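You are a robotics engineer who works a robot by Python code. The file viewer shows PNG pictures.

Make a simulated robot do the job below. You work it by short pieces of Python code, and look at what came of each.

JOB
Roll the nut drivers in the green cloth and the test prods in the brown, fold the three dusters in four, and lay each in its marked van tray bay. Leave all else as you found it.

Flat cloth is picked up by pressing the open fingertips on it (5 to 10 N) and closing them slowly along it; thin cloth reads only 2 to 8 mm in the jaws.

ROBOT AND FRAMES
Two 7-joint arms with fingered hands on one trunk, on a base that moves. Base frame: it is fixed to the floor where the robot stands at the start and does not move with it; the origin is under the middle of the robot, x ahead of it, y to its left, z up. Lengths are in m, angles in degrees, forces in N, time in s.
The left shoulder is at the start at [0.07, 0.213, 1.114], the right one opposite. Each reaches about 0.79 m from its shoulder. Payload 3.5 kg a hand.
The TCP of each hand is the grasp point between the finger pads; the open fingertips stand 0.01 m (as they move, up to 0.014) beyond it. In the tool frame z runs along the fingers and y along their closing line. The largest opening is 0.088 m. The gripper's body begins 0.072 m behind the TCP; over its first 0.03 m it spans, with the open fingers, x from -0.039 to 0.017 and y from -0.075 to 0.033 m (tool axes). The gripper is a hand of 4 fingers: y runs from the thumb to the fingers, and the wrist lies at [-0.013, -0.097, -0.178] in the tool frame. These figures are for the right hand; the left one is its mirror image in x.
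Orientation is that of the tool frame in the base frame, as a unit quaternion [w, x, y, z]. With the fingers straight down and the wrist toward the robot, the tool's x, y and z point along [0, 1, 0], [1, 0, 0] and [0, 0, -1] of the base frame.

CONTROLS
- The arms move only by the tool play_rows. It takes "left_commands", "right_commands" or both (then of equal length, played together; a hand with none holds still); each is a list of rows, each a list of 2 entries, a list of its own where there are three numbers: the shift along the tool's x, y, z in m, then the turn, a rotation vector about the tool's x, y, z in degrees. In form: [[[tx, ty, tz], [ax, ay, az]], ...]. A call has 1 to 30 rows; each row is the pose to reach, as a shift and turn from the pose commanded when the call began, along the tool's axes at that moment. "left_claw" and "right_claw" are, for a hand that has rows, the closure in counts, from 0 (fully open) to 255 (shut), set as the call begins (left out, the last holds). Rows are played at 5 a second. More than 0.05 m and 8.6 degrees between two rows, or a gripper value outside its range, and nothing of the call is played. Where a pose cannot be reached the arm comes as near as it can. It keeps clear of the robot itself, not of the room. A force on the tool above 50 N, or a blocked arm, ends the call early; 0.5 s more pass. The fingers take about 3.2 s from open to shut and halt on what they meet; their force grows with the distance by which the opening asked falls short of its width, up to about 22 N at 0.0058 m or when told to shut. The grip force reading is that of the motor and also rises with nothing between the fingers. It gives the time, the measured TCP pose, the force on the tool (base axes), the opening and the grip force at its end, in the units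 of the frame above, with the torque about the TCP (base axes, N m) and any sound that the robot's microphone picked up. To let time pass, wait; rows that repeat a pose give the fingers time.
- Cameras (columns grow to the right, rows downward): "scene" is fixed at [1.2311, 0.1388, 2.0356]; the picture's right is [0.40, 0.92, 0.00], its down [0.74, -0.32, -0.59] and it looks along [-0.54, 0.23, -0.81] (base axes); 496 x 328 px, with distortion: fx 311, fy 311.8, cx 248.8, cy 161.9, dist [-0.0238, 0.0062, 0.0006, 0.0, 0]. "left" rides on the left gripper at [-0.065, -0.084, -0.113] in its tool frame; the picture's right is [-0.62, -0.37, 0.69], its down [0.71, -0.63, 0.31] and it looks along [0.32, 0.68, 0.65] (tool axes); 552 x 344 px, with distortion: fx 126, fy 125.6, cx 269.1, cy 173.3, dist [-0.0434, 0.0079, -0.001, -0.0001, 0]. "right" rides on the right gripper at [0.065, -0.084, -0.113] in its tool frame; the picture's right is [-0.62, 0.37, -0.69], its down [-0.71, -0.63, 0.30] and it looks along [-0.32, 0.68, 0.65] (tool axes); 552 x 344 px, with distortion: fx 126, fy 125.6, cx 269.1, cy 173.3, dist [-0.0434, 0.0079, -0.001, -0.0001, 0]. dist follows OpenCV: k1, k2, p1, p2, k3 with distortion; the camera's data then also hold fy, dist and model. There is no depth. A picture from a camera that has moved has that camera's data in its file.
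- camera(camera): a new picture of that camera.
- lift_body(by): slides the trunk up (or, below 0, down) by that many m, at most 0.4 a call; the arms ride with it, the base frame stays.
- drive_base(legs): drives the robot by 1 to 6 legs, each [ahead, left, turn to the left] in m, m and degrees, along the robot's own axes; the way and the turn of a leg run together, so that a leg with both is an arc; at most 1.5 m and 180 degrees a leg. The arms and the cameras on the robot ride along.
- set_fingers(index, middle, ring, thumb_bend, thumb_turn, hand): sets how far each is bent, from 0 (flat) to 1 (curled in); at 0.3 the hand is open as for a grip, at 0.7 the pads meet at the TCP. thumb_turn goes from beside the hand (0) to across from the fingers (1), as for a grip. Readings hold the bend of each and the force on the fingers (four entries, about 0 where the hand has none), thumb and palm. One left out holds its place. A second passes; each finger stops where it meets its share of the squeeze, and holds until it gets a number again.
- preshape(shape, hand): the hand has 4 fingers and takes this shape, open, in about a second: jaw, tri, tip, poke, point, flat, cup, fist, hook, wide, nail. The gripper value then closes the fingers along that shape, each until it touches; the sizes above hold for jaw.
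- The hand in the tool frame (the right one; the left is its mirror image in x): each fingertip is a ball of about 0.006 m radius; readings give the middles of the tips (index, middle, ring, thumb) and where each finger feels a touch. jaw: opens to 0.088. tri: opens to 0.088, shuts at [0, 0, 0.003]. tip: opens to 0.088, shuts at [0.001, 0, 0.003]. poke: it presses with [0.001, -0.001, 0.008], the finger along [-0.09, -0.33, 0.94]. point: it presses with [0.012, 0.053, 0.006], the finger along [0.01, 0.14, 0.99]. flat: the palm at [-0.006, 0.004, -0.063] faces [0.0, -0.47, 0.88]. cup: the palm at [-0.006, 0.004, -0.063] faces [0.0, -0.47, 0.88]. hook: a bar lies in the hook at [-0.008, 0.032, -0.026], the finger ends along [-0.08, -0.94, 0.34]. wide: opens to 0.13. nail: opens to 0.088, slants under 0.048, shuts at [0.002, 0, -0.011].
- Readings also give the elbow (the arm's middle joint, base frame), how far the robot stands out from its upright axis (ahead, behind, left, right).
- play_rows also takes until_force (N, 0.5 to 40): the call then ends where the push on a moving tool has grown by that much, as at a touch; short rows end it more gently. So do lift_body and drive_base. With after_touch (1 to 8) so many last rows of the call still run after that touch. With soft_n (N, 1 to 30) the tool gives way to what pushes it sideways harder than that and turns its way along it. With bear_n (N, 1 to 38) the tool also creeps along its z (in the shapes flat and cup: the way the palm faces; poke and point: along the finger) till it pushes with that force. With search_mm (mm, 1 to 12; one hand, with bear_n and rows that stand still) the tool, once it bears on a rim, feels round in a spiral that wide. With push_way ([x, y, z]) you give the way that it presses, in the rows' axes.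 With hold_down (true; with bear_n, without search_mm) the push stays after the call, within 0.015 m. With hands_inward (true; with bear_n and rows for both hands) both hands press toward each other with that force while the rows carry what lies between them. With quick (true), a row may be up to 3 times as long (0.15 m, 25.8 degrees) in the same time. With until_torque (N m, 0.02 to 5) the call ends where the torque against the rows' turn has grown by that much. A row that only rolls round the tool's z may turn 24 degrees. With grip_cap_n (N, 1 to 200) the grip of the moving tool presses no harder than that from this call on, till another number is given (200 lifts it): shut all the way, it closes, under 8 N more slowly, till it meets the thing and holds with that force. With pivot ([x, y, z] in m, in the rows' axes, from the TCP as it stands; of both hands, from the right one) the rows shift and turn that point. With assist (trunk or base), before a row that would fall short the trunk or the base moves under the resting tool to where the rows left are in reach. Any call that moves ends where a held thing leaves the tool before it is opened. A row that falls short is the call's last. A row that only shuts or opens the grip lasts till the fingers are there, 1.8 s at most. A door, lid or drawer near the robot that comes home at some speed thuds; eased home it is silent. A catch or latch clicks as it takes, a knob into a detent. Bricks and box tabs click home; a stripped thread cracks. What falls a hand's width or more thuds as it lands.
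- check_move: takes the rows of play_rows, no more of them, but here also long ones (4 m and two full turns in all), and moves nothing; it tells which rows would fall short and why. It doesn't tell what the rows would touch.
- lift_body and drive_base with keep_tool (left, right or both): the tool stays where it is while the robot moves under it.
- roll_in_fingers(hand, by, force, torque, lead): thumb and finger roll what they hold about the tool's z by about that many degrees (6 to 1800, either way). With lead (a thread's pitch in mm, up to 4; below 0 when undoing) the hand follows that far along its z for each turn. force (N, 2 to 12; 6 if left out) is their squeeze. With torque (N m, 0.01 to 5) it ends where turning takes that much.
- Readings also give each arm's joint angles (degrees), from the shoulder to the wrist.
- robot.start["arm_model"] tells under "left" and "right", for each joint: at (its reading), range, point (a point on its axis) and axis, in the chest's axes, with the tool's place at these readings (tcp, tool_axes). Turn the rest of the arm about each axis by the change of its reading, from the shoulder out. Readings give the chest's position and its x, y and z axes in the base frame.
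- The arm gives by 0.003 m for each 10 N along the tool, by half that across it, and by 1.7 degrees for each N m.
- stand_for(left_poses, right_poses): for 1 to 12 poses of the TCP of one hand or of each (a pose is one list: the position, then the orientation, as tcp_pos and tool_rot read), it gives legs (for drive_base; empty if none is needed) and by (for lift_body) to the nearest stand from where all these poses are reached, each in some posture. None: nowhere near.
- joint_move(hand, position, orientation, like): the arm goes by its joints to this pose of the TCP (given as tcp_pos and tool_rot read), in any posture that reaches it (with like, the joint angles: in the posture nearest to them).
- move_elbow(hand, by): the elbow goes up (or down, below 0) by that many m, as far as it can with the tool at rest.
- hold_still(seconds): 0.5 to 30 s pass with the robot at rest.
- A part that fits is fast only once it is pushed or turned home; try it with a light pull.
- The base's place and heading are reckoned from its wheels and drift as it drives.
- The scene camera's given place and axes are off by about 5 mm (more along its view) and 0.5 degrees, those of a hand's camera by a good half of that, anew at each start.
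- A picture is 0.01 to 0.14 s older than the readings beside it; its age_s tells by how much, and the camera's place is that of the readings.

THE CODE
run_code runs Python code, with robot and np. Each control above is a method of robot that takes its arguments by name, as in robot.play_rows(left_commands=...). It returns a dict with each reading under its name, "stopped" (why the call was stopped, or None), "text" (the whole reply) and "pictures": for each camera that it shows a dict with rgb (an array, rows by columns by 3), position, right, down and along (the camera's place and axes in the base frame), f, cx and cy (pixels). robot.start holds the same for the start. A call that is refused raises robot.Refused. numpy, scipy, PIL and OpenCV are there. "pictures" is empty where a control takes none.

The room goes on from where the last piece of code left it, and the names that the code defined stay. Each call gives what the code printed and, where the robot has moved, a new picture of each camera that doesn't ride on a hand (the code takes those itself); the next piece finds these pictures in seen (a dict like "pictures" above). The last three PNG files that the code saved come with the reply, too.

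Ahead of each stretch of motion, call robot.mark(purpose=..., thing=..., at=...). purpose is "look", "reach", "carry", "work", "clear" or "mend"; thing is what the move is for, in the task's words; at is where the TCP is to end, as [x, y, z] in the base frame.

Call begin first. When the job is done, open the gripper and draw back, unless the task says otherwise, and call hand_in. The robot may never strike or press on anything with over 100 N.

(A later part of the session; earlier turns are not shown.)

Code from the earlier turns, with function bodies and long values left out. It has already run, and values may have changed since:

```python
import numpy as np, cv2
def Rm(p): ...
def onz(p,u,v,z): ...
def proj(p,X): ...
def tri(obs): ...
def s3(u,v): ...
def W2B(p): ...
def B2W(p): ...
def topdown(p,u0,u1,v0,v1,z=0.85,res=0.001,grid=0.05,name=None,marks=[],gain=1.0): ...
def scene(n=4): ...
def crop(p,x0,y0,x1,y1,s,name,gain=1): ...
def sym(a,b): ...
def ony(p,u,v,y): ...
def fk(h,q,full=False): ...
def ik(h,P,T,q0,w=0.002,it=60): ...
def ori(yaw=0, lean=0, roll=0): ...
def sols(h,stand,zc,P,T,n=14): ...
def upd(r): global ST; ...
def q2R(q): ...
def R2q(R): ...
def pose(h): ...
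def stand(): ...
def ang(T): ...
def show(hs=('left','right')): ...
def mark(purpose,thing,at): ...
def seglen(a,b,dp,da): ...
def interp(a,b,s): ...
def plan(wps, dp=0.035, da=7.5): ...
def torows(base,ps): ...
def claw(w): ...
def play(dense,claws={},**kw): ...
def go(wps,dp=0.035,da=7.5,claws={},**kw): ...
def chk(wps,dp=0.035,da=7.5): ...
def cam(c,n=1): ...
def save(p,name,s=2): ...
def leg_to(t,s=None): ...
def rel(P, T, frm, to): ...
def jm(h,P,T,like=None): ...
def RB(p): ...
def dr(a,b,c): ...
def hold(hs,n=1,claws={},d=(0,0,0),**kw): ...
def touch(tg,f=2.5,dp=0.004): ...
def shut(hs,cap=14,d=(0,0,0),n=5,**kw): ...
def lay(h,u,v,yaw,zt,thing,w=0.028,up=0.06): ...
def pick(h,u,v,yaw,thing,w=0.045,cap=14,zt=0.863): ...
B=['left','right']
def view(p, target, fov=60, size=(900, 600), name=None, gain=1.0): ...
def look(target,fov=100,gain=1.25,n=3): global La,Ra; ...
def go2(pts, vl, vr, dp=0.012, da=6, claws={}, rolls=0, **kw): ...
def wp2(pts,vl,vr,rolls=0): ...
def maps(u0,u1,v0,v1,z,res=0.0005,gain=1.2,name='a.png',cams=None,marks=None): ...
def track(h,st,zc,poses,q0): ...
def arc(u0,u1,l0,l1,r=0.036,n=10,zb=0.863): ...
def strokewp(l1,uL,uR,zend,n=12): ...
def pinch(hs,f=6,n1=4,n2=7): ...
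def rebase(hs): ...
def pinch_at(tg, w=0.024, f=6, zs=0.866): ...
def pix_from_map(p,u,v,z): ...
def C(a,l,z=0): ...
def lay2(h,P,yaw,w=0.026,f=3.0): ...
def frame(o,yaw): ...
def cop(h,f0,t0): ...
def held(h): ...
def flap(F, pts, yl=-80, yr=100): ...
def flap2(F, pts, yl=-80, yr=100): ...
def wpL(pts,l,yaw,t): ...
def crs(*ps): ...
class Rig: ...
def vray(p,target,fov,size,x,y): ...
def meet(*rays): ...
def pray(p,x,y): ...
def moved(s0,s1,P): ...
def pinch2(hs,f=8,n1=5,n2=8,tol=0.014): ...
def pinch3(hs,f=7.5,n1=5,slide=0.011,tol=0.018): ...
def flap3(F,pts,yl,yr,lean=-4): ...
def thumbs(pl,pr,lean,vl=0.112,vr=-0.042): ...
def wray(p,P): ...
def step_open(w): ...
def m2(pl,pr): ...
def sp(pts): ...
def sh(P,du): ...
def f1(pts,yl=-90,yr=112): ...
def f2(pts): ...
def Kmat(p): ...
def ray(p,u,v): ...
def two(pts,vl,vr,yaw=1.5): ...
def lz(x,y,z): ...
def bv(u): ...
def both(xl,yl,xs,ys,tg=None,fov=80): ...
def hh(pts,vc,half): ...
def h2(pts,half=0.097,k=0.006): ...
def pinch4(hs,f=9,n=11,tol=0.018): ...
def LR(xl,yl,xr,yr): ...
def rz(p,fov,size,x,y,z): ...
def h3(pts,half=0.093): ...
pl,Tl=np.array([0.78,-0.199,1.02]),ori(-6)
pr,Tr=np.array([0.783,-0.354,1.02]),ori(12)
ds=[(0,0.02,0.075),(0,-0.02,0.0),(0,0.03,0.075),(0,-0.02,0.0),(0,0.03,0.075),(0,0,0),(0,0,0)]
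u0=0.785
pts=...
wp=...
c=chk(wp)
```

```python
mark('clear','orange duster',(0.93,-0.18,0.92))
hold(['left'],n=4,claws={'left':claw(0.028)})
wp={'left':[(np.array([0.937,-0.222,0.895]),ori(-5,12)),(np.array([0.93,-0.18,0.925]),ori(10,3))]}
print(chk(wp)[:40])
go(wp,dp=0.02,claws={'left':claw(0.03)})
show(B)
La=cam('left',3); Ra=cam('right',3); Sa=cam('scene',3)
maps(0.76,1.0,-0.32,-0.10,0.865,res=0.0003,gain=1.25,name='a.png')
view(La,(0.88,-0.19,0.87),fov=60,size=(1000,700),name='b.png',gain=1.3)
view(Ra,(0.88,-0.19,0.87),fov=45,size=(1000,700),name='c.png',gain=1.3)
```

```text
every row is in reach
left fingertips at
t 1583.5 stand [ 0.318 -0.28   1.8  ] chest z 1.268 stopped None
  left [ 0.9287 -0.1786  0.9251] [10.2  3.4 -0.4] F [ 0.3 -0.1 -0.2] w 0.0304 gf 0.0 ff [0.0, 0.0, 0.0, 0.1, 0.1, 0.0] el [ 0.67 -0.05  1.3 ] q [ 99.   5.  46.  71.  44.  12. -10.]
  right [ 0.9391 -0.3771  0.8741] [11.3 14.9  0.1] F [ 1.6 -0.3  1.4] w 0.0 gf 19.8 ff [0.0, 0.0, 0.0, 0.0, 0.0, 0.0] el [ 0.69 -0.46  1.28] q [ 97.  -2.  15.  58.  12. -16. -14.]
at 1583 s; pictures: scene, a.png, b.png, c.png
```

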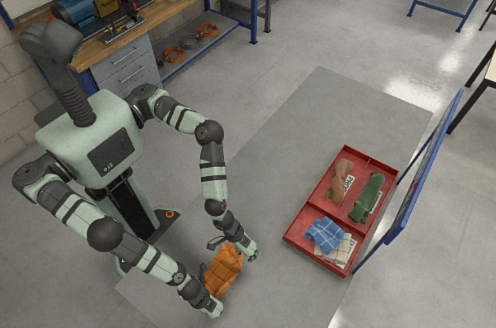

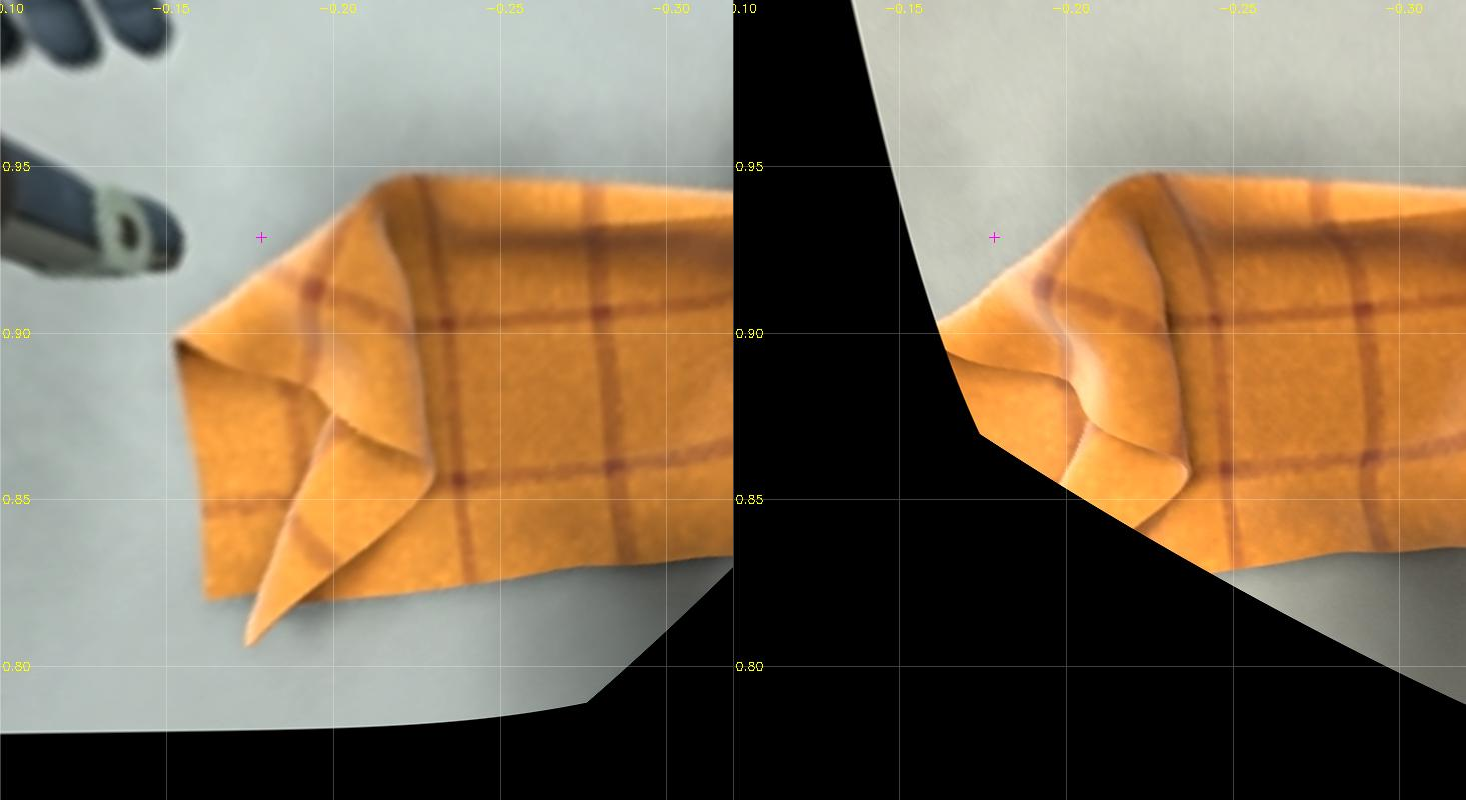

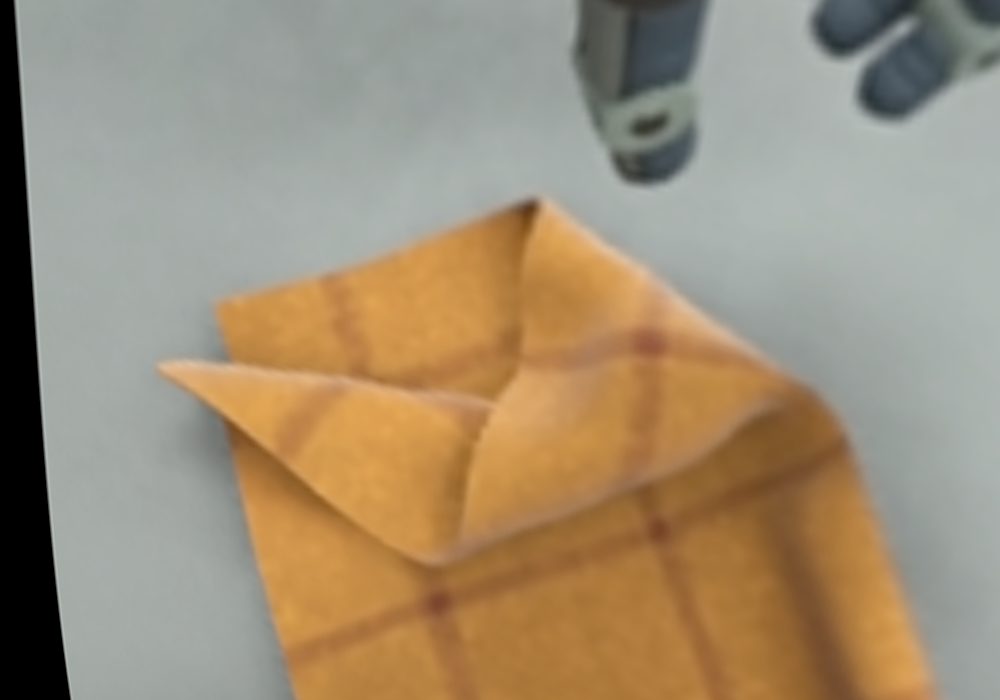

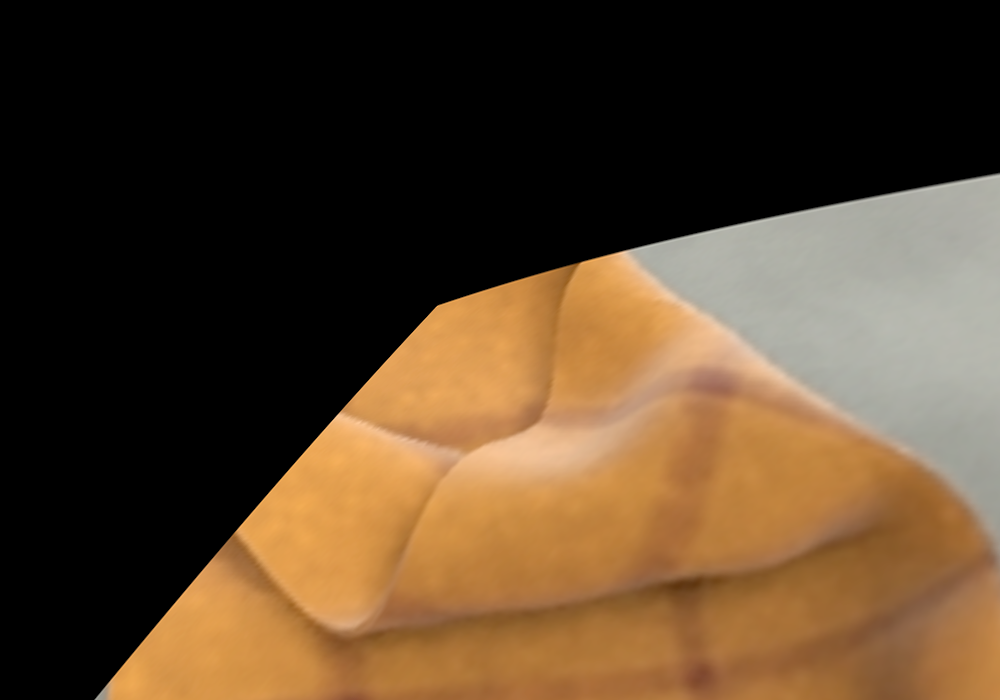

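```python
PL=np.array([0.898,-0.193,0.872])
for yw in (45,55,65):
    wp={'left':[(PL+[0.005,0.003,0.03],ori(yw-10,0)),(PL,ori(yw,0))]}
    print(yw,chk(wp)[:160].replace('\n',' | '))
    T=ori(yw,0); P2,T2=pose('right')
    cl=PL+T@np.array([-0.065,-0.084,-0.113]); wl=PL+T@np.array([0.013,-0.097,-0.178]); cr=P2+T2@np.array([0.065,-0.084,-0.113]); wr=P2+T2@np.array([-0.013,-0.097,-0.178]); bl=PL+T@np.array([0.011,-0.05,-0.10]); br=P2+T2@np.array([-0.011,-0.03,-0.10])
    print(np.round([cl,wl,bl,cr,wr,br],3)); print(np.linalg.norm(cl-cr),np.linalg.norm(wl-cr),np.linalg.norm(bl-cr),np.linalg.norm(cl-br))
for nm,(pl,pr_) in {'cross':((648,343),(714,381)),'edge':((520,372),(543,420))}.items():
    print(nm,meet(vray(La,(0.88,-0.19,0.87),60,(1000,700),*pl),vray(Ra,(0.88,-0.19,0.87),45,(1000,700),*pr_)))
```

```text
45 every row is in reach | left fingertips at the last pose, as now bent (base frame): [[0.875, 0.32, 0.87], [0.86, 0.324, 0.87], [0.848, 0.328, 0.873], [0.86, 0.281
[[ 0.885 -0.298  0.985]
 [ 0.82  -0.252  1.05 ]
 [ 0.855 -0.221  0.972]
 [ 0.875 -0.324  1.005]
 [ 0.895 -0.4    1.071]
 [ 0.938 -0.389  0.978]]
0.03362712716633566 0.10072567350669158 0.11021949271655117 0.10516907604366446
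55 every row is in reach | left fingertips at the last pose, as now bent (base frame): [[0.871, 0.322, 0.87], [0.856, 0.323, 0.87], [0.844, 0.325, 0.873], [0.863, 0.
[[ 0.903 -0.299  0.985]
 [ 0.832 -0.265  1.05 ]
 [ 0.86  -0.228  0.972]
 [ 0.875 -0.324  1.005]
 [ 0.895 -0.4    1.071]
 [ 0.938 -0.389  0.978]]
0.04219461066429444 0.08586318903946058 0.10269791297178717 0.09640639519133833
65 every row is in reach | left fingertips at the last pose, as now bent (base frame): [[0.868, 0.323, 0.87], [0.853, 0.321, 0.87], [0.84, 0.321, 0.873], [0.867, 0.2
[[ 0.921 -0.297  0.985]
 [ 0.845 -0.275  1.05 ]
 [ 0.867 -0.234  0.972]
 [ 0.875 -0.324  1.005]
 [ 0.895 -0.4    1.071]
 [ 0.938 -0.389  0.978]]
0.05714803301062039 0.07254614196031363 0.09629505188029779 0.09381840939014391
cross (array([ 0.913 , -0.1946,  0.8665]), [0.0005, 0.0005])
edge (array([ 0.8861, -0.1897,  0.8526]), [0.0012, 0.0012])
at 1583 s; pictures: scene
```

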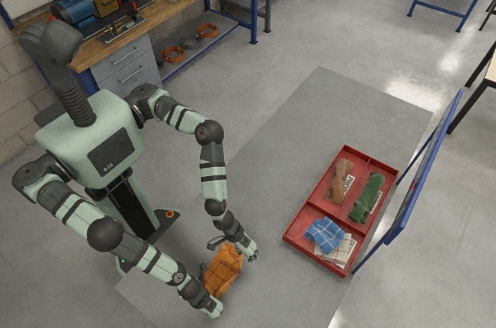

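```python
PL=np.array([0.899,-0.194,0.868]); pr=np.array([0.938,-0.378,0.874])
wp={'left':[(np.array([0.915,-0.18,0.91]),ori(35,1)),(PL+[0.002,0.002,0.022],ori(56,0)),(PL,ori(58,0))],'right':[(pr,ori(26,8)),(pr,ori(28,6)),(pr,ori(28,6))]}
c=chk(wp); print(c[:60])
if c.startswith('every'):
    mark('reach','orange duster',PL)
    go(wp,dp=0.02,claws={'left':claw(0.027)})
    show(B)
    La=cam('left',3); Ra=cam('right',3)
    view(La,(0.895,-0.19,0.86),fov=55,size=(1000,700),name='b.png',gain=1.3)
```

```text
every row is in reach
left fingertips at the last pose, as n
t 1588.0 stand [ 0.318 -0.28   1.8  ] chest z 1.2671 stopped None
  left [ 0.8964 -0.1928  0.8692] [57.8 -0.3  0. ] F [ 0.4 -0.   0.1] w 0.0271 gf 0.0 ff [0.0, 0.1, 0.1, 0.0, 0.0, 0.1] el [ 0.64 -0.12  1.15] q [ 63.  -7. 119.  33.  69.  78. -15.]
  right [ 0.9351 -0.3772  0.8754] [27.8  6.2 -0. ] F [ 0.9 -0.4  1.3] w 0.0 gf 20.1 ff [0.0, 0.0, 0.0, 0.0, 0.0, 0.0] el [ 0.69 -0.48  1.29] q [100.   2.  12.  68.  -2.  -5. -28.]
at 1588 s; pictures: scene, b.png
```

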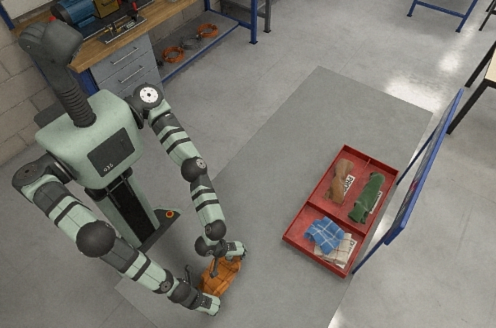

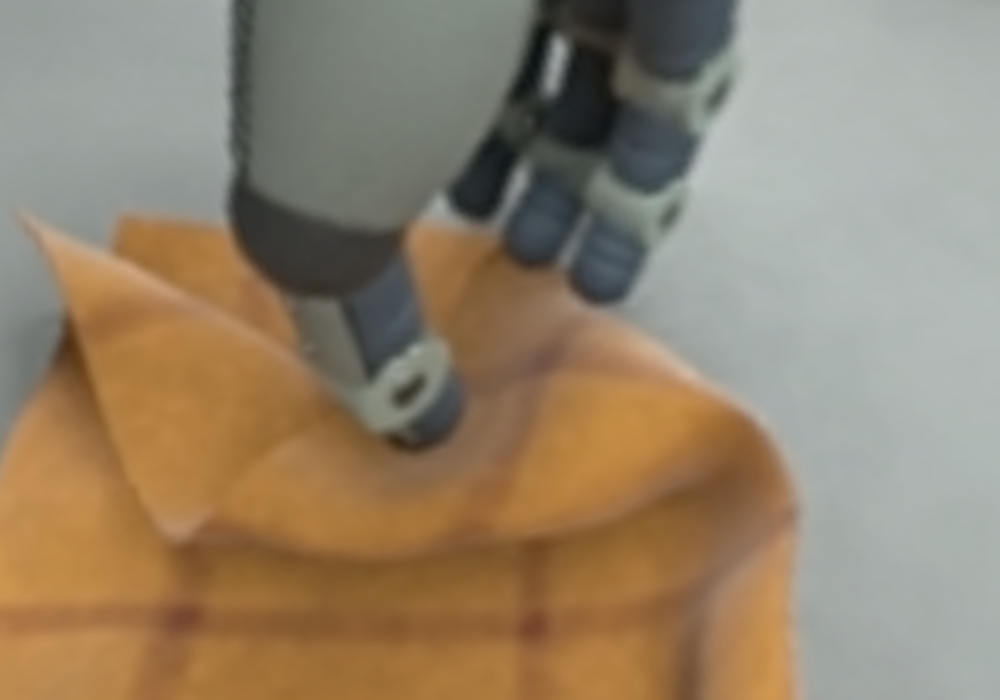

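```python
mark('work','orange duster',(0.9,-0.19,0.895))
go({'left':[(np.array([0.8955,-0.1965,0.866]),ori(58,0))]})
pinch2(['left'],f=6)
pl=pose('left')[0].copy()
go({'left':[(np.array([pl[0]+0.002,pl[1],0.878]),ori(56,0)),(np.array([pl[0]+0.012,pl[1]+0.005,0.895]),ori(45,0))]},dp=0.012)
show(B); print(held('left'),held('right'))
La=cam('left',3); Ra=cam('right',3); Sa=cam('scene',3)
view(La,(0.895,-0.19,0.87),fov=70,size=(1000,700),name='a.png',gain=1.3)
view(Sa,(0.84,-0.25,0.87),fov=16,size=(900,700),name='c.png',gain=1.2)
```

```text
cop {'left': (array([ 0.3,  0. , -7. ]), array([ 0.002 , -0.0258]))}
cop {'left': (array([ 0.8,  0.7, -5.9]), array([ 0.0003, -0.018 ]))}
gap {'left': 0.0115}
t 1597.0 stand [ 0.318 -0.28   1.8  ] chest z 1.2671 stopped None
  left [ 0.9069 -0.1914  0.8919] [45.   0.2  0.3] F [ 0.2 -0.  -0.2] w 0.0 gf 20.1 ff [0.0, 0.0, 0.0, 0.0, 0.0, 0.0] el [ 0.65 -0.09  1.15] q [ 65.  -1. 115.  45.  74.  72. -19.]
  right [ 0.9353 -0.3773  0.8754] [27.8  6.2 -0. ] F [ 0.5 -0.3  0.8] w 0.0 gf 20.0 ff [0.0, 0.0, 0.0, 0.0, 0.1, 0.0] el [ 0.69 -0.48  1.29] q [100.   2.  12.  68.  -2.  -5. -28.]
0.0115 0.0123
at 1599 s; pictures: scene, a.png, c.png
```

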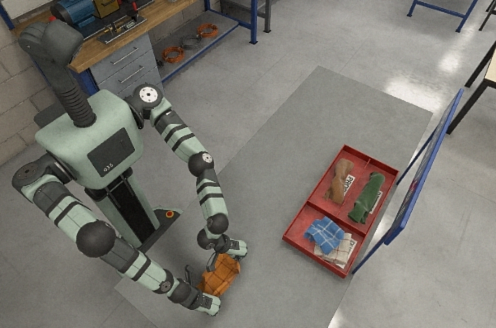

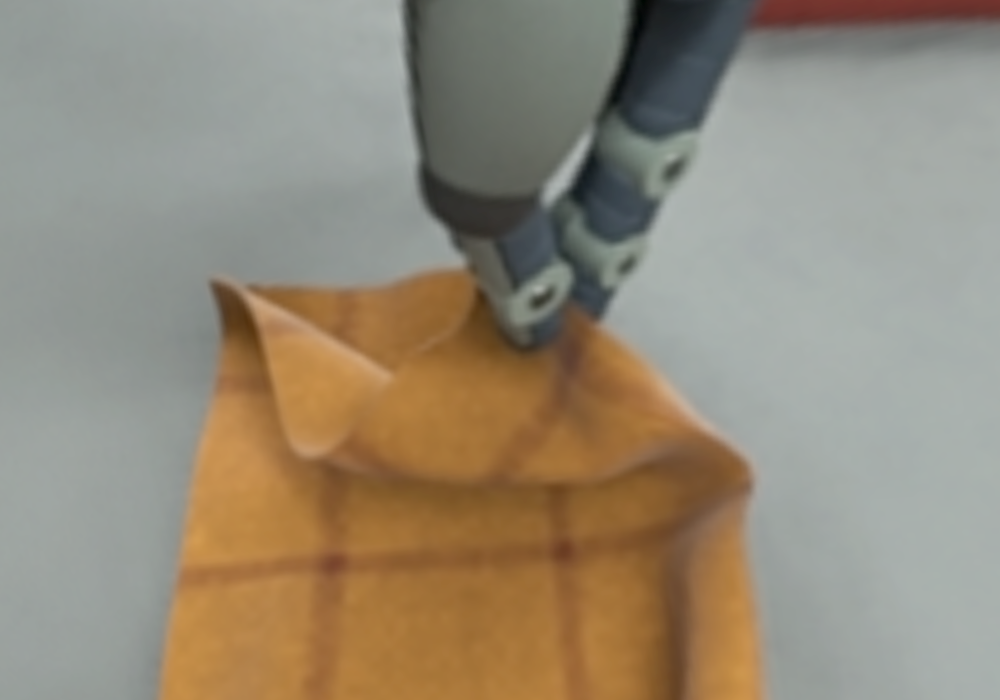

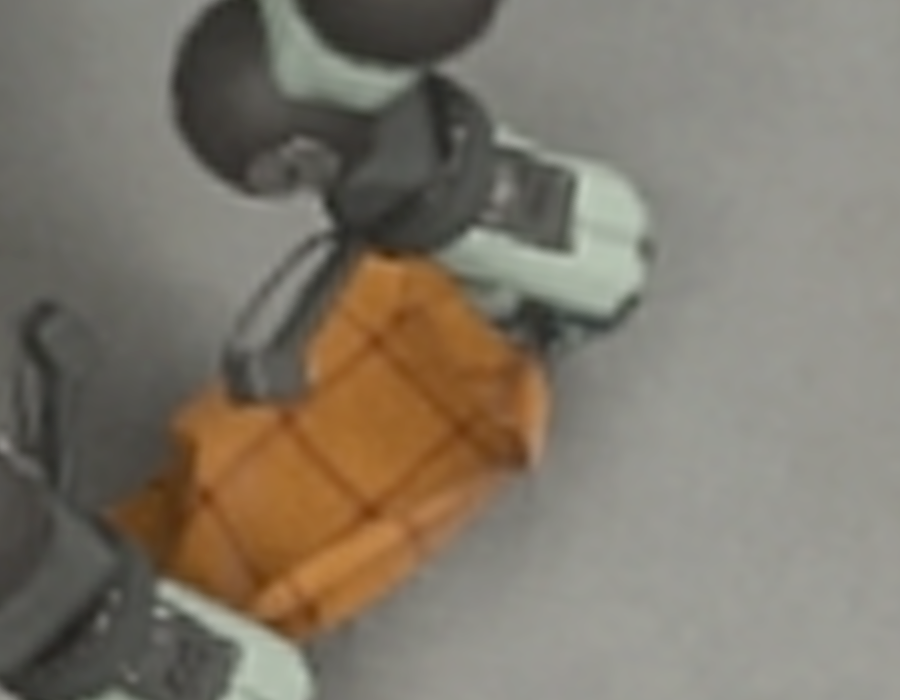

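```python
wp={'left':[(np.array([0.925,-0.175,0.905]),ori(20,0)),(np.array([0.885,-0.168,0.95]),ori(5,0)),(np.array([0.825,-0.166,0.995]),ori(1,0)),(np.array([0.795,-0.165,1.012]),ori(0,0))],
    'right':[(np.array([0.928,-0.376,0.895]),ori(15,3)),(np.array([0.888,-0.374,0.95]),ori(5,0)),(np.array([0.827,-0.373,0.995]),ori(2,0)),(np.array([0.797,-0.373,1.012]),ori(1,0))]}
c=chk(wp); print(c[:60])
if c.startswith('every'):
    mark('work','orange duster',(0.795,-0.27,1.012))
    go(wp,dp=0.02)
    show(B); print(held('left'),held('right'))
    La=cam('left',3); Ra=cam('right',3); Sa=cam('scene',3)
    view(La,(0.79,-0.22,0.95),fov=90,size=(1000,700),name='a.png',gain=1.3)
    view(Ra,(0.79,-0.30,0.95),fov=90,size=(1000,700),name='b.png',gain=1.3)
    view(Sa,(0.75,-0.30,0.95),fov=22,size=(900,700),name='c.png',gain=1.2)
```

```text
every row is in reach
left fingertips at the last pose, as n
t 1606.3 stand [ 0.318 -0.28   1.8  ] chest z 1.2667 stopped None
  left [ 0.7949 -0.1649  1.0129] [ 0.2 -0.1 -0.2] F [0.3 0.2 0. ] w 0.0 gf 19.4 ff [0.0, 0.0, 0.0, 0.0, 0.0, 0.0] el [0.64 0.07 1.27] q [ 90.  30.  89. 117.  85.  37.  -7.]
  right [ 0.7963 -0.373   1.0122] [1.1 0.1 0.1] F [ 0.5 -0.4  0.7] w 0.0 gf 20.4 ff [0.1, 0.0, 0.0, 0.0, 0.0, 0.0] el [ 0.62 -0.48  1.45] q [134.   2.  27. 123.  30.  22.  15.]
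0.0115 0.0128
at 1608 s; pictures: scene, a.png, b.png, c.png
```

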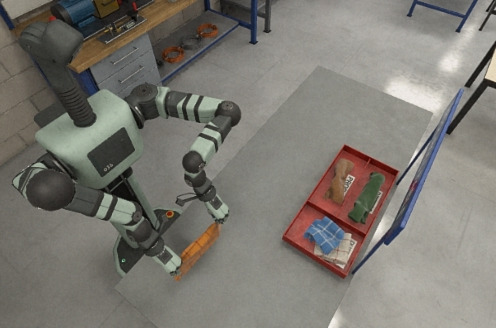

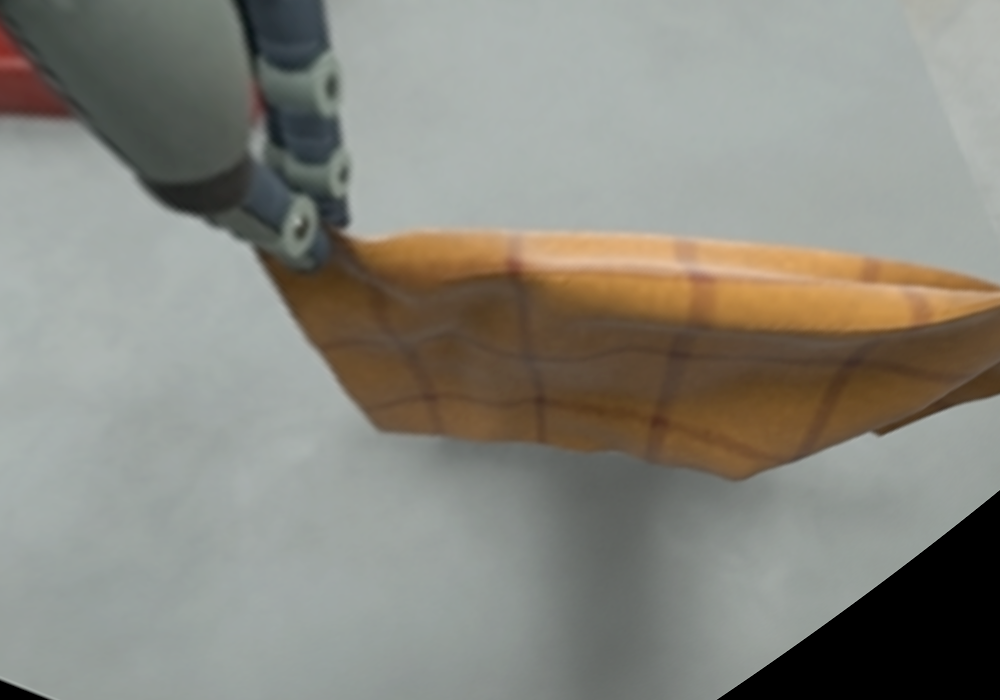

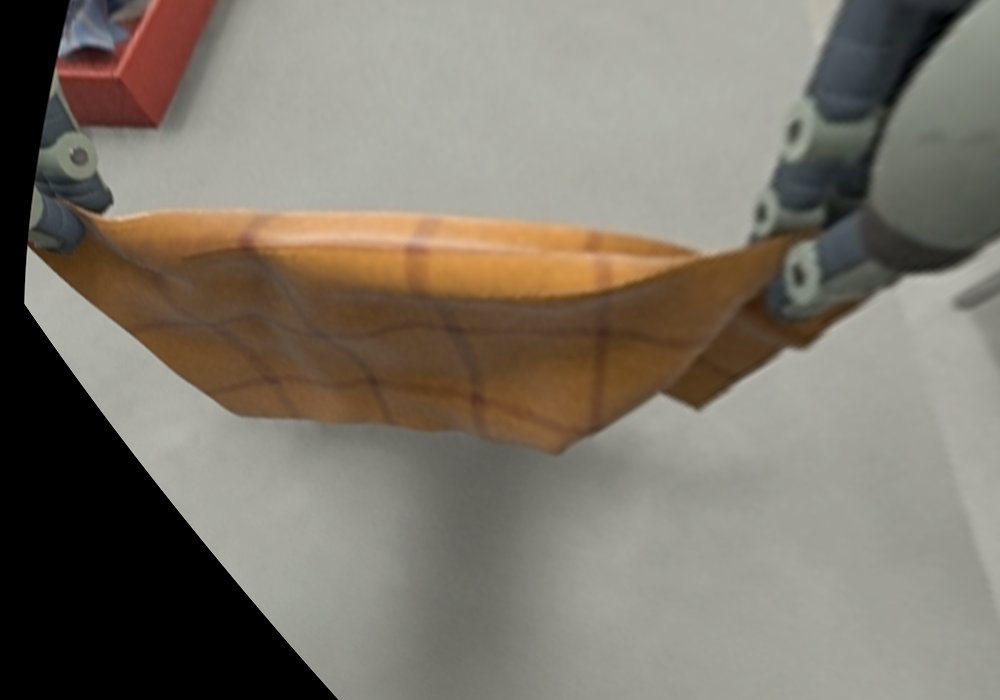

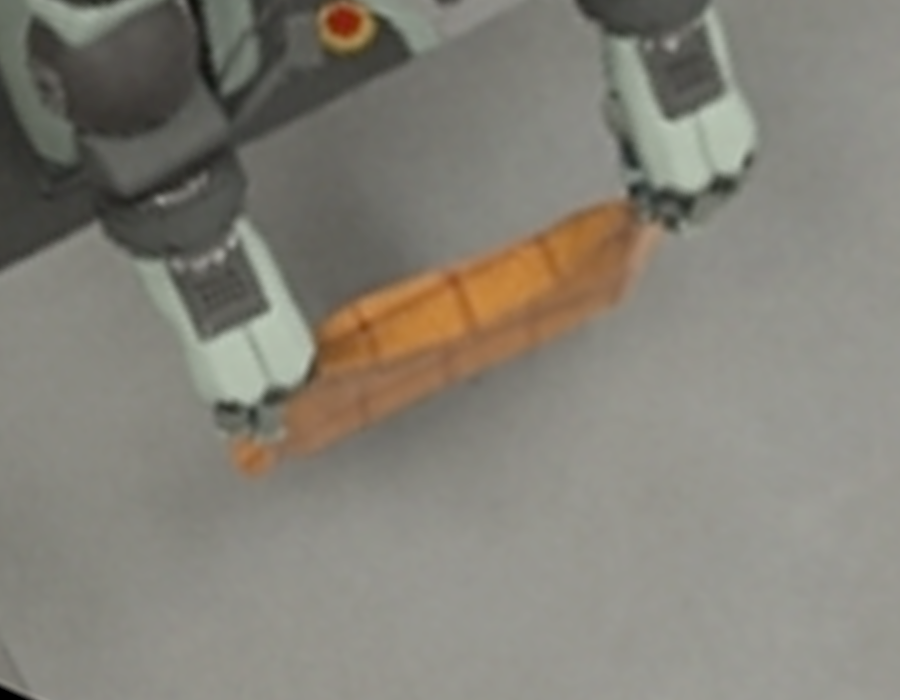

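```python
u0=0.797
pts=[(u0+0.002,0.988,3),(u0+.014,0.974,5),(u0+.037,0.957,8),(u0+.072,0.928,10),(u0+.102,0.897,12),(u0+.123,0.876,13),(u0+.14,0.873,13)]
wp={'left':[(np.array([u,-0.163,z]),ori(1,l)) for u,z,l in pts],'right':[(np.array([u+0.002,-0.375,z+0.001]),ori(0,l)) for u,z,l in pts]}
c=chk(wp); print(c[:100])
if c.startswith('every'):
    mark('work','orange duster',(0.937,-0.27,0.873))
    go(wp,dp=0.015)
    show(B); print(held('left'),held('right'))
    La=cam('left',3); Ra=cam('right',3); Sa=cam('scene',3)
    maps(0.72,1.02,-0.46,-0.08,0.862,res=0.0005,gain=1.2,name='a.png')
    view(Sa,(0.83,-0.31,0.87),fov=20,size=(900,700),name='c.png',gain=1.2)
```

```text
every row is in reach
left fingertips at the last pose, as now bent (base frame): [[0.89, 0.344, 0.8
t 1612.6 stand [ 0.318 -0.28   1.8  ] chest z 1.2664 stopped None
  left [ 0.9377 -0.163   0.8722] [ 0.9 12.6 -0.2] F [ 0.4 -0.1 -0.1] w 0.0 gf 19.8 ff [0.0, 0.1, 0.1, 0.0, 0.0, 0.0] el [ 0.67 -0.04  1.22] q [ 83.   7.  67.  47.  49.   6. -47.]
  right [ 0.9402 -0.376   0.8733] [ 0.2 12.8  0.1] F [ 1.2 -0.5  0.8] w 0.0 gf 19.9 ff [0.0, 0.0, 0.0, 0.0, 0.1, 0.1] el [ 0.69 -0.46  1.28] q [ 98.  -3.  18.  61.  19. -11.  -5.]
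0.0115 0.0128
at 1613 s; pictures: scene, a.png, c.png
```

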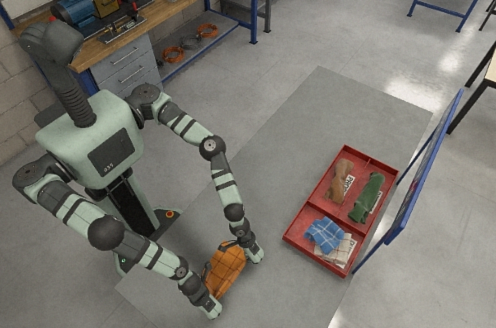

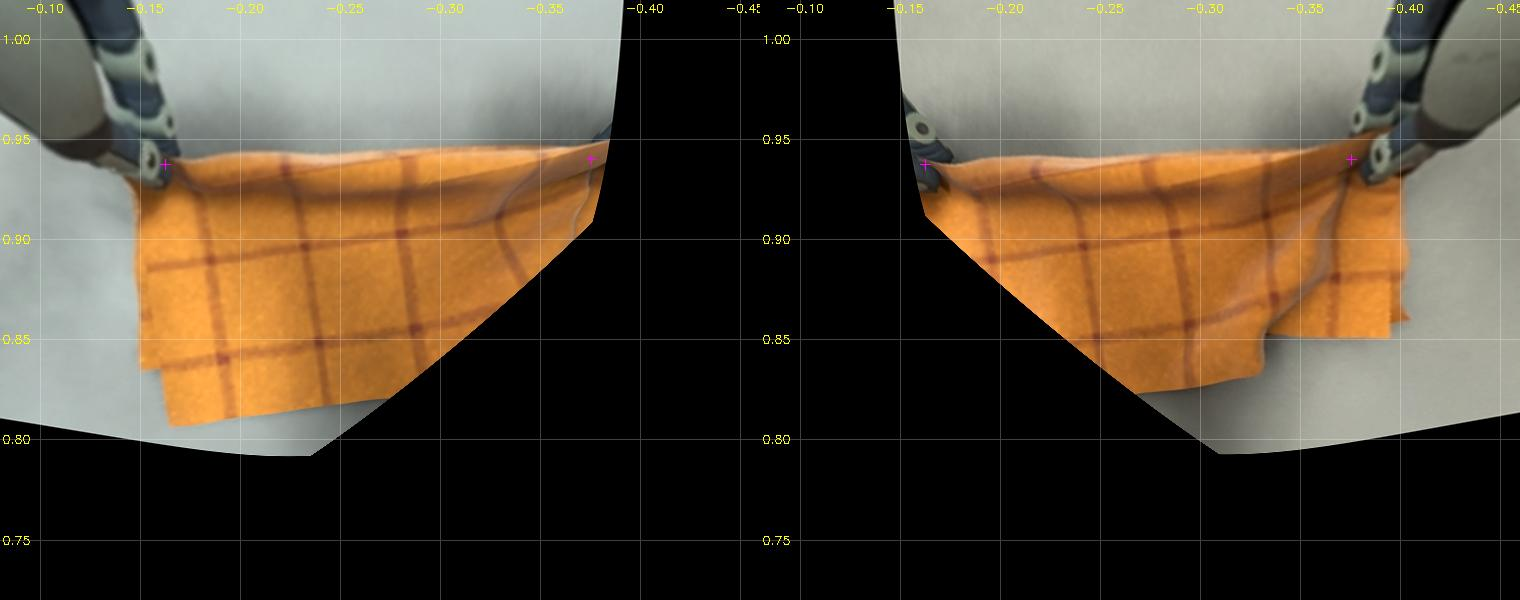

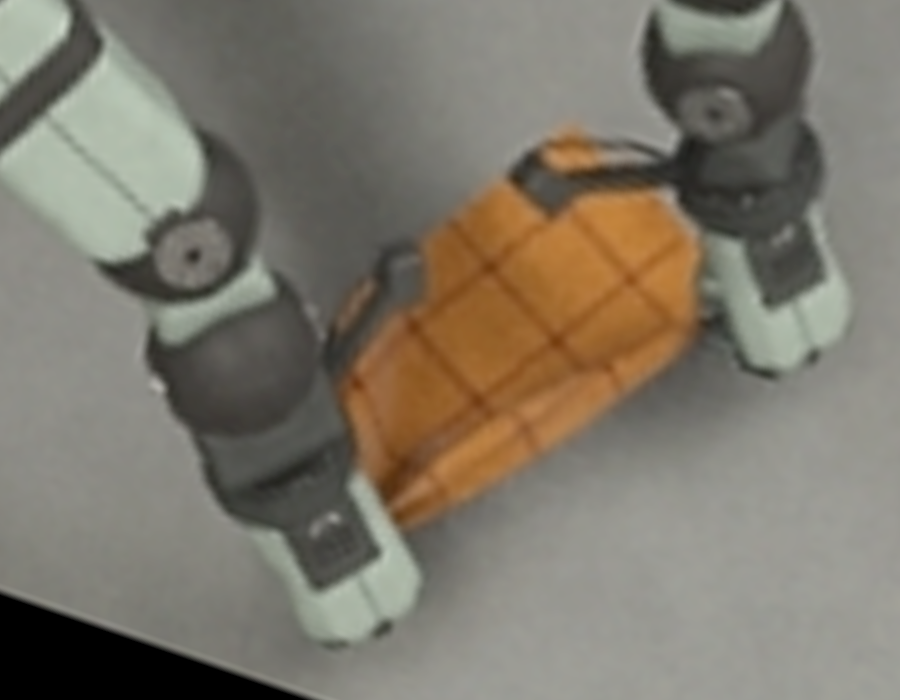

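```python
mark('clear','orange duster',(0.93,-0.27,0.94))
hold(B,n=5,claws={'left':claw(0.028),'right':claw(0.034)})
wp={'left':[(np.array([0.940,-0.163,0.895]),ori(1,11)),(np.array([0.925,-0.17,0.945]),ori(-3,3))],'right':[(np.array([0.946,-0.376,0.897]),ori(0,11)),(np.array([0.925,-0.385,0.945]),ori(2,3))]}
print(chk(wp)[:40])
go(wp,dp=0.02)
show(B)
La=cam('left',3); Ra=cam('right',3); Sa=cam('scene',3)
maps(0.74,1.04,-0.46,-0.08,0.862,res=0.0005,gain=1.2,name='a.png')
view(Sa,(0.83,-0.31,0.87),fov=20,size=(900,700),name='c.png',gain=1.2)
```

```text
every row is in reach
left fingertips at
t 1615.9 stand [ 0.318 -0.28   1.8  ] chest z 1.2682 stopped None
  left [ 0.9244 -0.17    0.9462] [-3.   3.3  0.2] F [ 0.7  0.2 -0.1] w 0.0287 gf 0.1 ff [0.0, 0.1, 0.0, 0.1, 0.0, 0.0] el [0.66 0.02 1.26] q [ 90.  19.  72.  75.  51.  21. -42.]
  right [ 0.9244 -0.385   0.946 ] [ 1.9  3.2 -0.2] F [ 1.1 -0.7  0.9] w 0.034 gf 0.0 ff [0.0, 0.1, 0.0, 0.0, 0.0, 0.0] el [ 0.67 -0.48  1.36] q [114.   2.  19.  85.  19.   6.  -3.]
at 1616 s; pictures: scene, a.png, c.png
```

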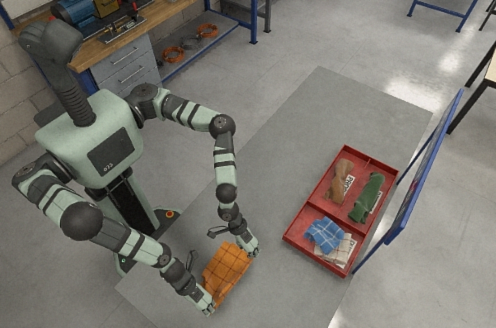

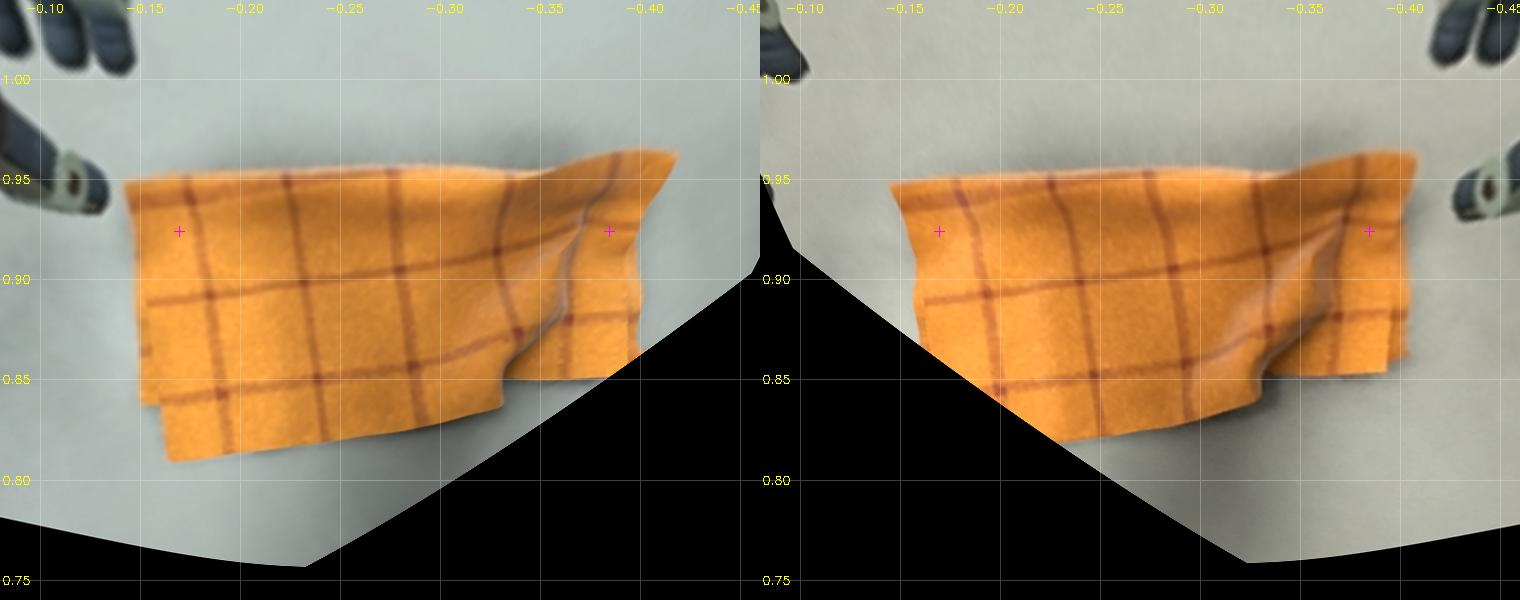

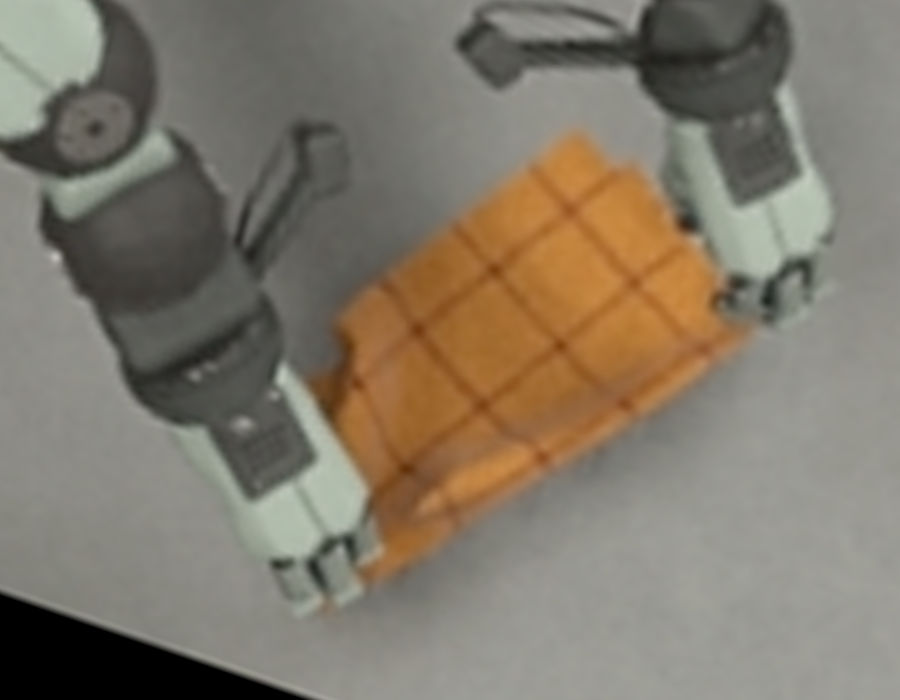

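```python
S0=np.array(stand()); print(S0)
G=np.array([0.50,-0.13,2.0])
def rel(P,G=G,S=S0):
    a=np.radians(S[2]-G[2]); R=np.array([[np.cos(a),-np.sin(a)],[np.sin(a),np.cos(a)]])
    q=R@(np.array(P[:2])-G[:2])+S[:2]; return np.array([q[0],q[1],P[2]])
RR=np.array([S0[0]+0.36,S0[1]-0.36,1.02])
Lp=[((0.895,-0.26,0.94),-70,0),((0.895,-0.279,0.865),-86,0),((0.895,-0.279,1.0),-86,0),((0.95,-0.1,1.04),-45,0),((1.01,0.098,1.03),4,7),((1.035,0.098,0.97),4,10),((1.11,0.098,0.93),4,15),((1.15,0.098,0.91),4,14)]
wp={'left':[(rel(p),ori(y,l)) for p,y,l in Lp],'right':[(RR,ori(5,0))]*len(Lp)}
print(chk(wp,dp=0.06,da=12))
```

```text
[ 0.31830718 -0.28048942  1.8       ]
every row is in reach
left fingertips at the last pose, as now bent (base frame): [[0.875, 0.463, 0.9], [0.867, 0.475, 0.901], [0.86, 0.487, 0.904], [0.84, 0.445, 0.912]]
right fingertips at the last pose, as now bent (base frame): [[0.928, -0.177, 1.015], [0.936, -0.189, 1.014], [0.944, -0.2, 1.018], [0.893, -0.209, 1.015]]
at 1616 s; pictures: scene
```

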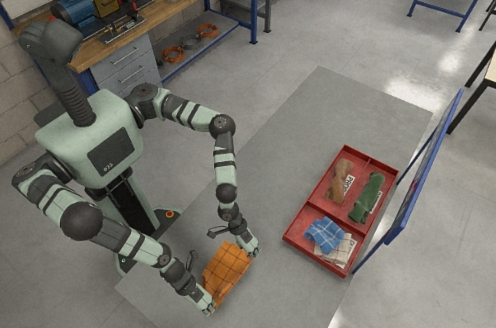

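```python
mark('reach','orange duster',(0.895,-0.27,0.945))
wp={'left':[(np.array([0.85,-0.24,0.965]),ori(-30,1)),(rel((0.895,-0.268,0.95)),ori(-82,0))],'right':[(np.array([0.82,-0.52,0.99]),ori(4,1)),(RR,ori(5,0))]}
c=chk(wp); print(c[:60])
if c.startswith('every'):
    go(wp,claws={'left':claw(0.055)})
    upd(robot.drive_base(legs=[leg_to(G)]))
    show(B)
    La=cam('left',3); Ra=cam('right',3); Sa=cam('scene',3)
    pl=pose('left')[0]
    topdown(La,0.76,1.04,-0.46,-0.08,z=0.86,res=0.0004,name='a.png',gain=1.2,marks=[pl])
    view(Sa,(0.83,-0.31,0.87),fov=20,size=(900,700),name='c.png',gain=1.2)
```

```text
every row is in reach
left fingertips at the last pose, as n
t 1622.0 stand [ 0.499 -0.128  2.2  ] chest z 1.2671 stopped None
  left [ 0.8986 -0.2664  0.9487] [-81.5   0.1   0. ] F [0.5 0.3 0.3] w 0.0548 gf 0.1 ff [0.0, 0.0, 0.0, 0.1, 0.1, 0.0] el [0.86 0.08 1.26] q [ 91.   2.  70.  93.  34.   4. -85.]
  right [ 0.8644 -0.4873  1.0182] [ 5.3 -0.2  0.1] F [ 0.7 -0.3  0.7] w 0.034 gf 0.0 ff [0.0, 0.0, 0.0, 0.1, 0.0, 0.0] el [ 0.68 -0.53  1.47] q [162.  37. -44. 139. -21.  17. -62.]
at 1622 s; pictures: scene, a.png, c.png
```

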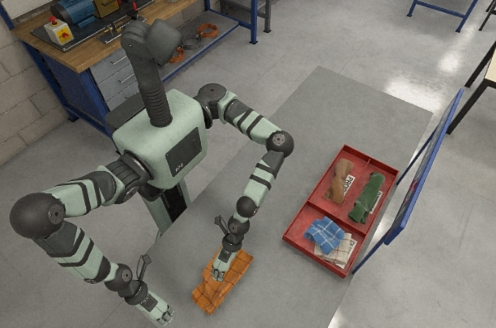

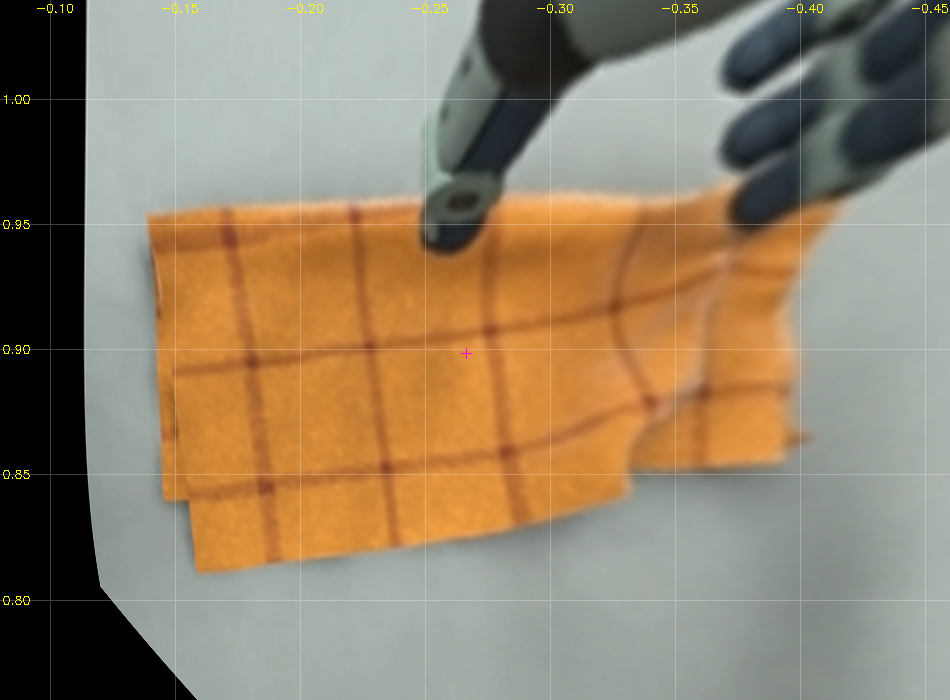

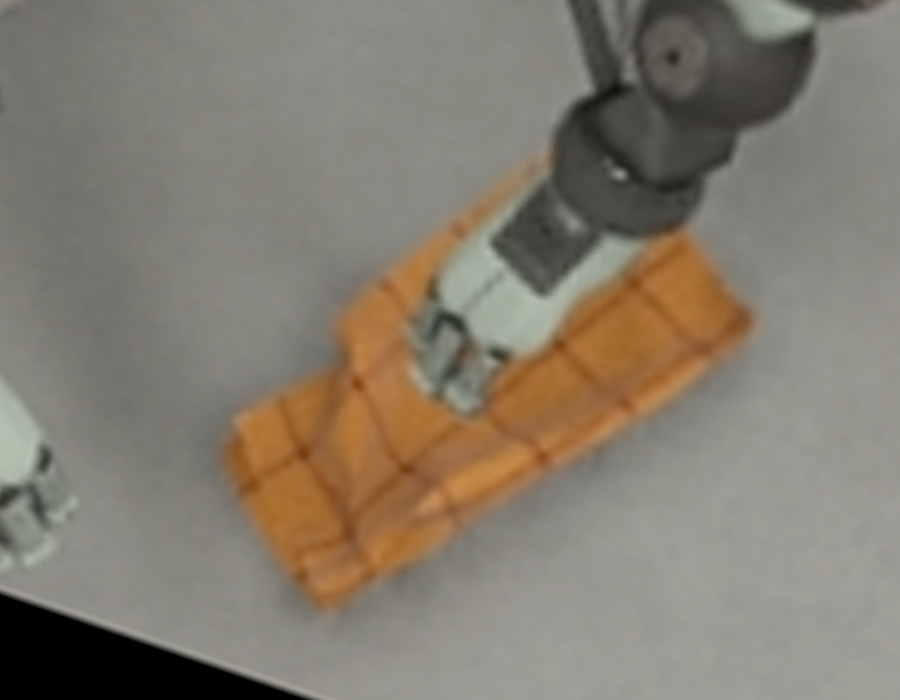

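```python
PL=np.array([0.897,-0.275,0.8655])
wp={'left':[(PL+[0,0.001,0.025],ori(-85,0)),(PL,ori(-85,0))]}
c=chk(wp); print(c[:60])
if c.startswith('every'):
    mark('reach','orange duster',PL)
    go(wp,dp=0.025)
    show(['left'])
    mark('work','orange duster',PL+[0,0,0.035])
    pinch4(['left'])
    pl=pose('left')[0].copy()
    go({'left':[(np.array([pl[0],pl[1],0.875]),ori(-85,0)),(np.array([pl[0],pl[1],0.90]),ori(-85,0))]},dp=0.012)
    show(['left']); print(held('left'))
    La=cam('left',3); Ra=cam('right',3); Sa=cam('scene',3)
    view(La,(0.88,-0.275,0.875),fov=80,size=(1000,700),name='a.png',gain=1.3)
    view(Ra,(0.88,-0.30,0.875),fov=60,size=(1000,700),name='b.png',gain=1.3)
    view(Sa,(0.83,-0.31,0.87),fov=20,size=(900,700),name='c.png',gain=1.2)
```

```text
every row is in reach
left fingertips at the last pose, as n
t 1623.4 stand [ 0.499 -0.128  2.2  ] chest z 1.2661 stopped None
  left [ 0.8971 -0.2752  0.865 ] [-84.9   0.1  -0.1] F [0.4 0.1 0.1] w 0.0548 gf 0.1 ff [0.1, 0.1, 0.0, 0.0, 0.1, 0.1] el [0.85 0.06 1.2 ] q [ 81.  -3.  63.  80.  26.   2. -96.]
cop {'left': (array([ -0.2,  -1.1, -10.9]), array([ 0.0013, -0.0085]))}
gap {'left': 0.0133}
t 1631.2 stand [ 0.499 -0.128  2.2  ] chest z 1.2661 stopped None
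  left [ 0.8967 -0.2749  0.8963] [-84.9   0.    0. ] F [ 0.5  0.2 -0.4] w 0.0 gf 19.6 ff [0.1, 0.1, 0.1, 0.0, 0.1, 0.1] el [0.85 0.06 1.23] q [ 85.  -2.  65.  85.  28.   2. -92.]
0.0133
at 1634 s; pictures: scene, a.png, b.png, c.png
```

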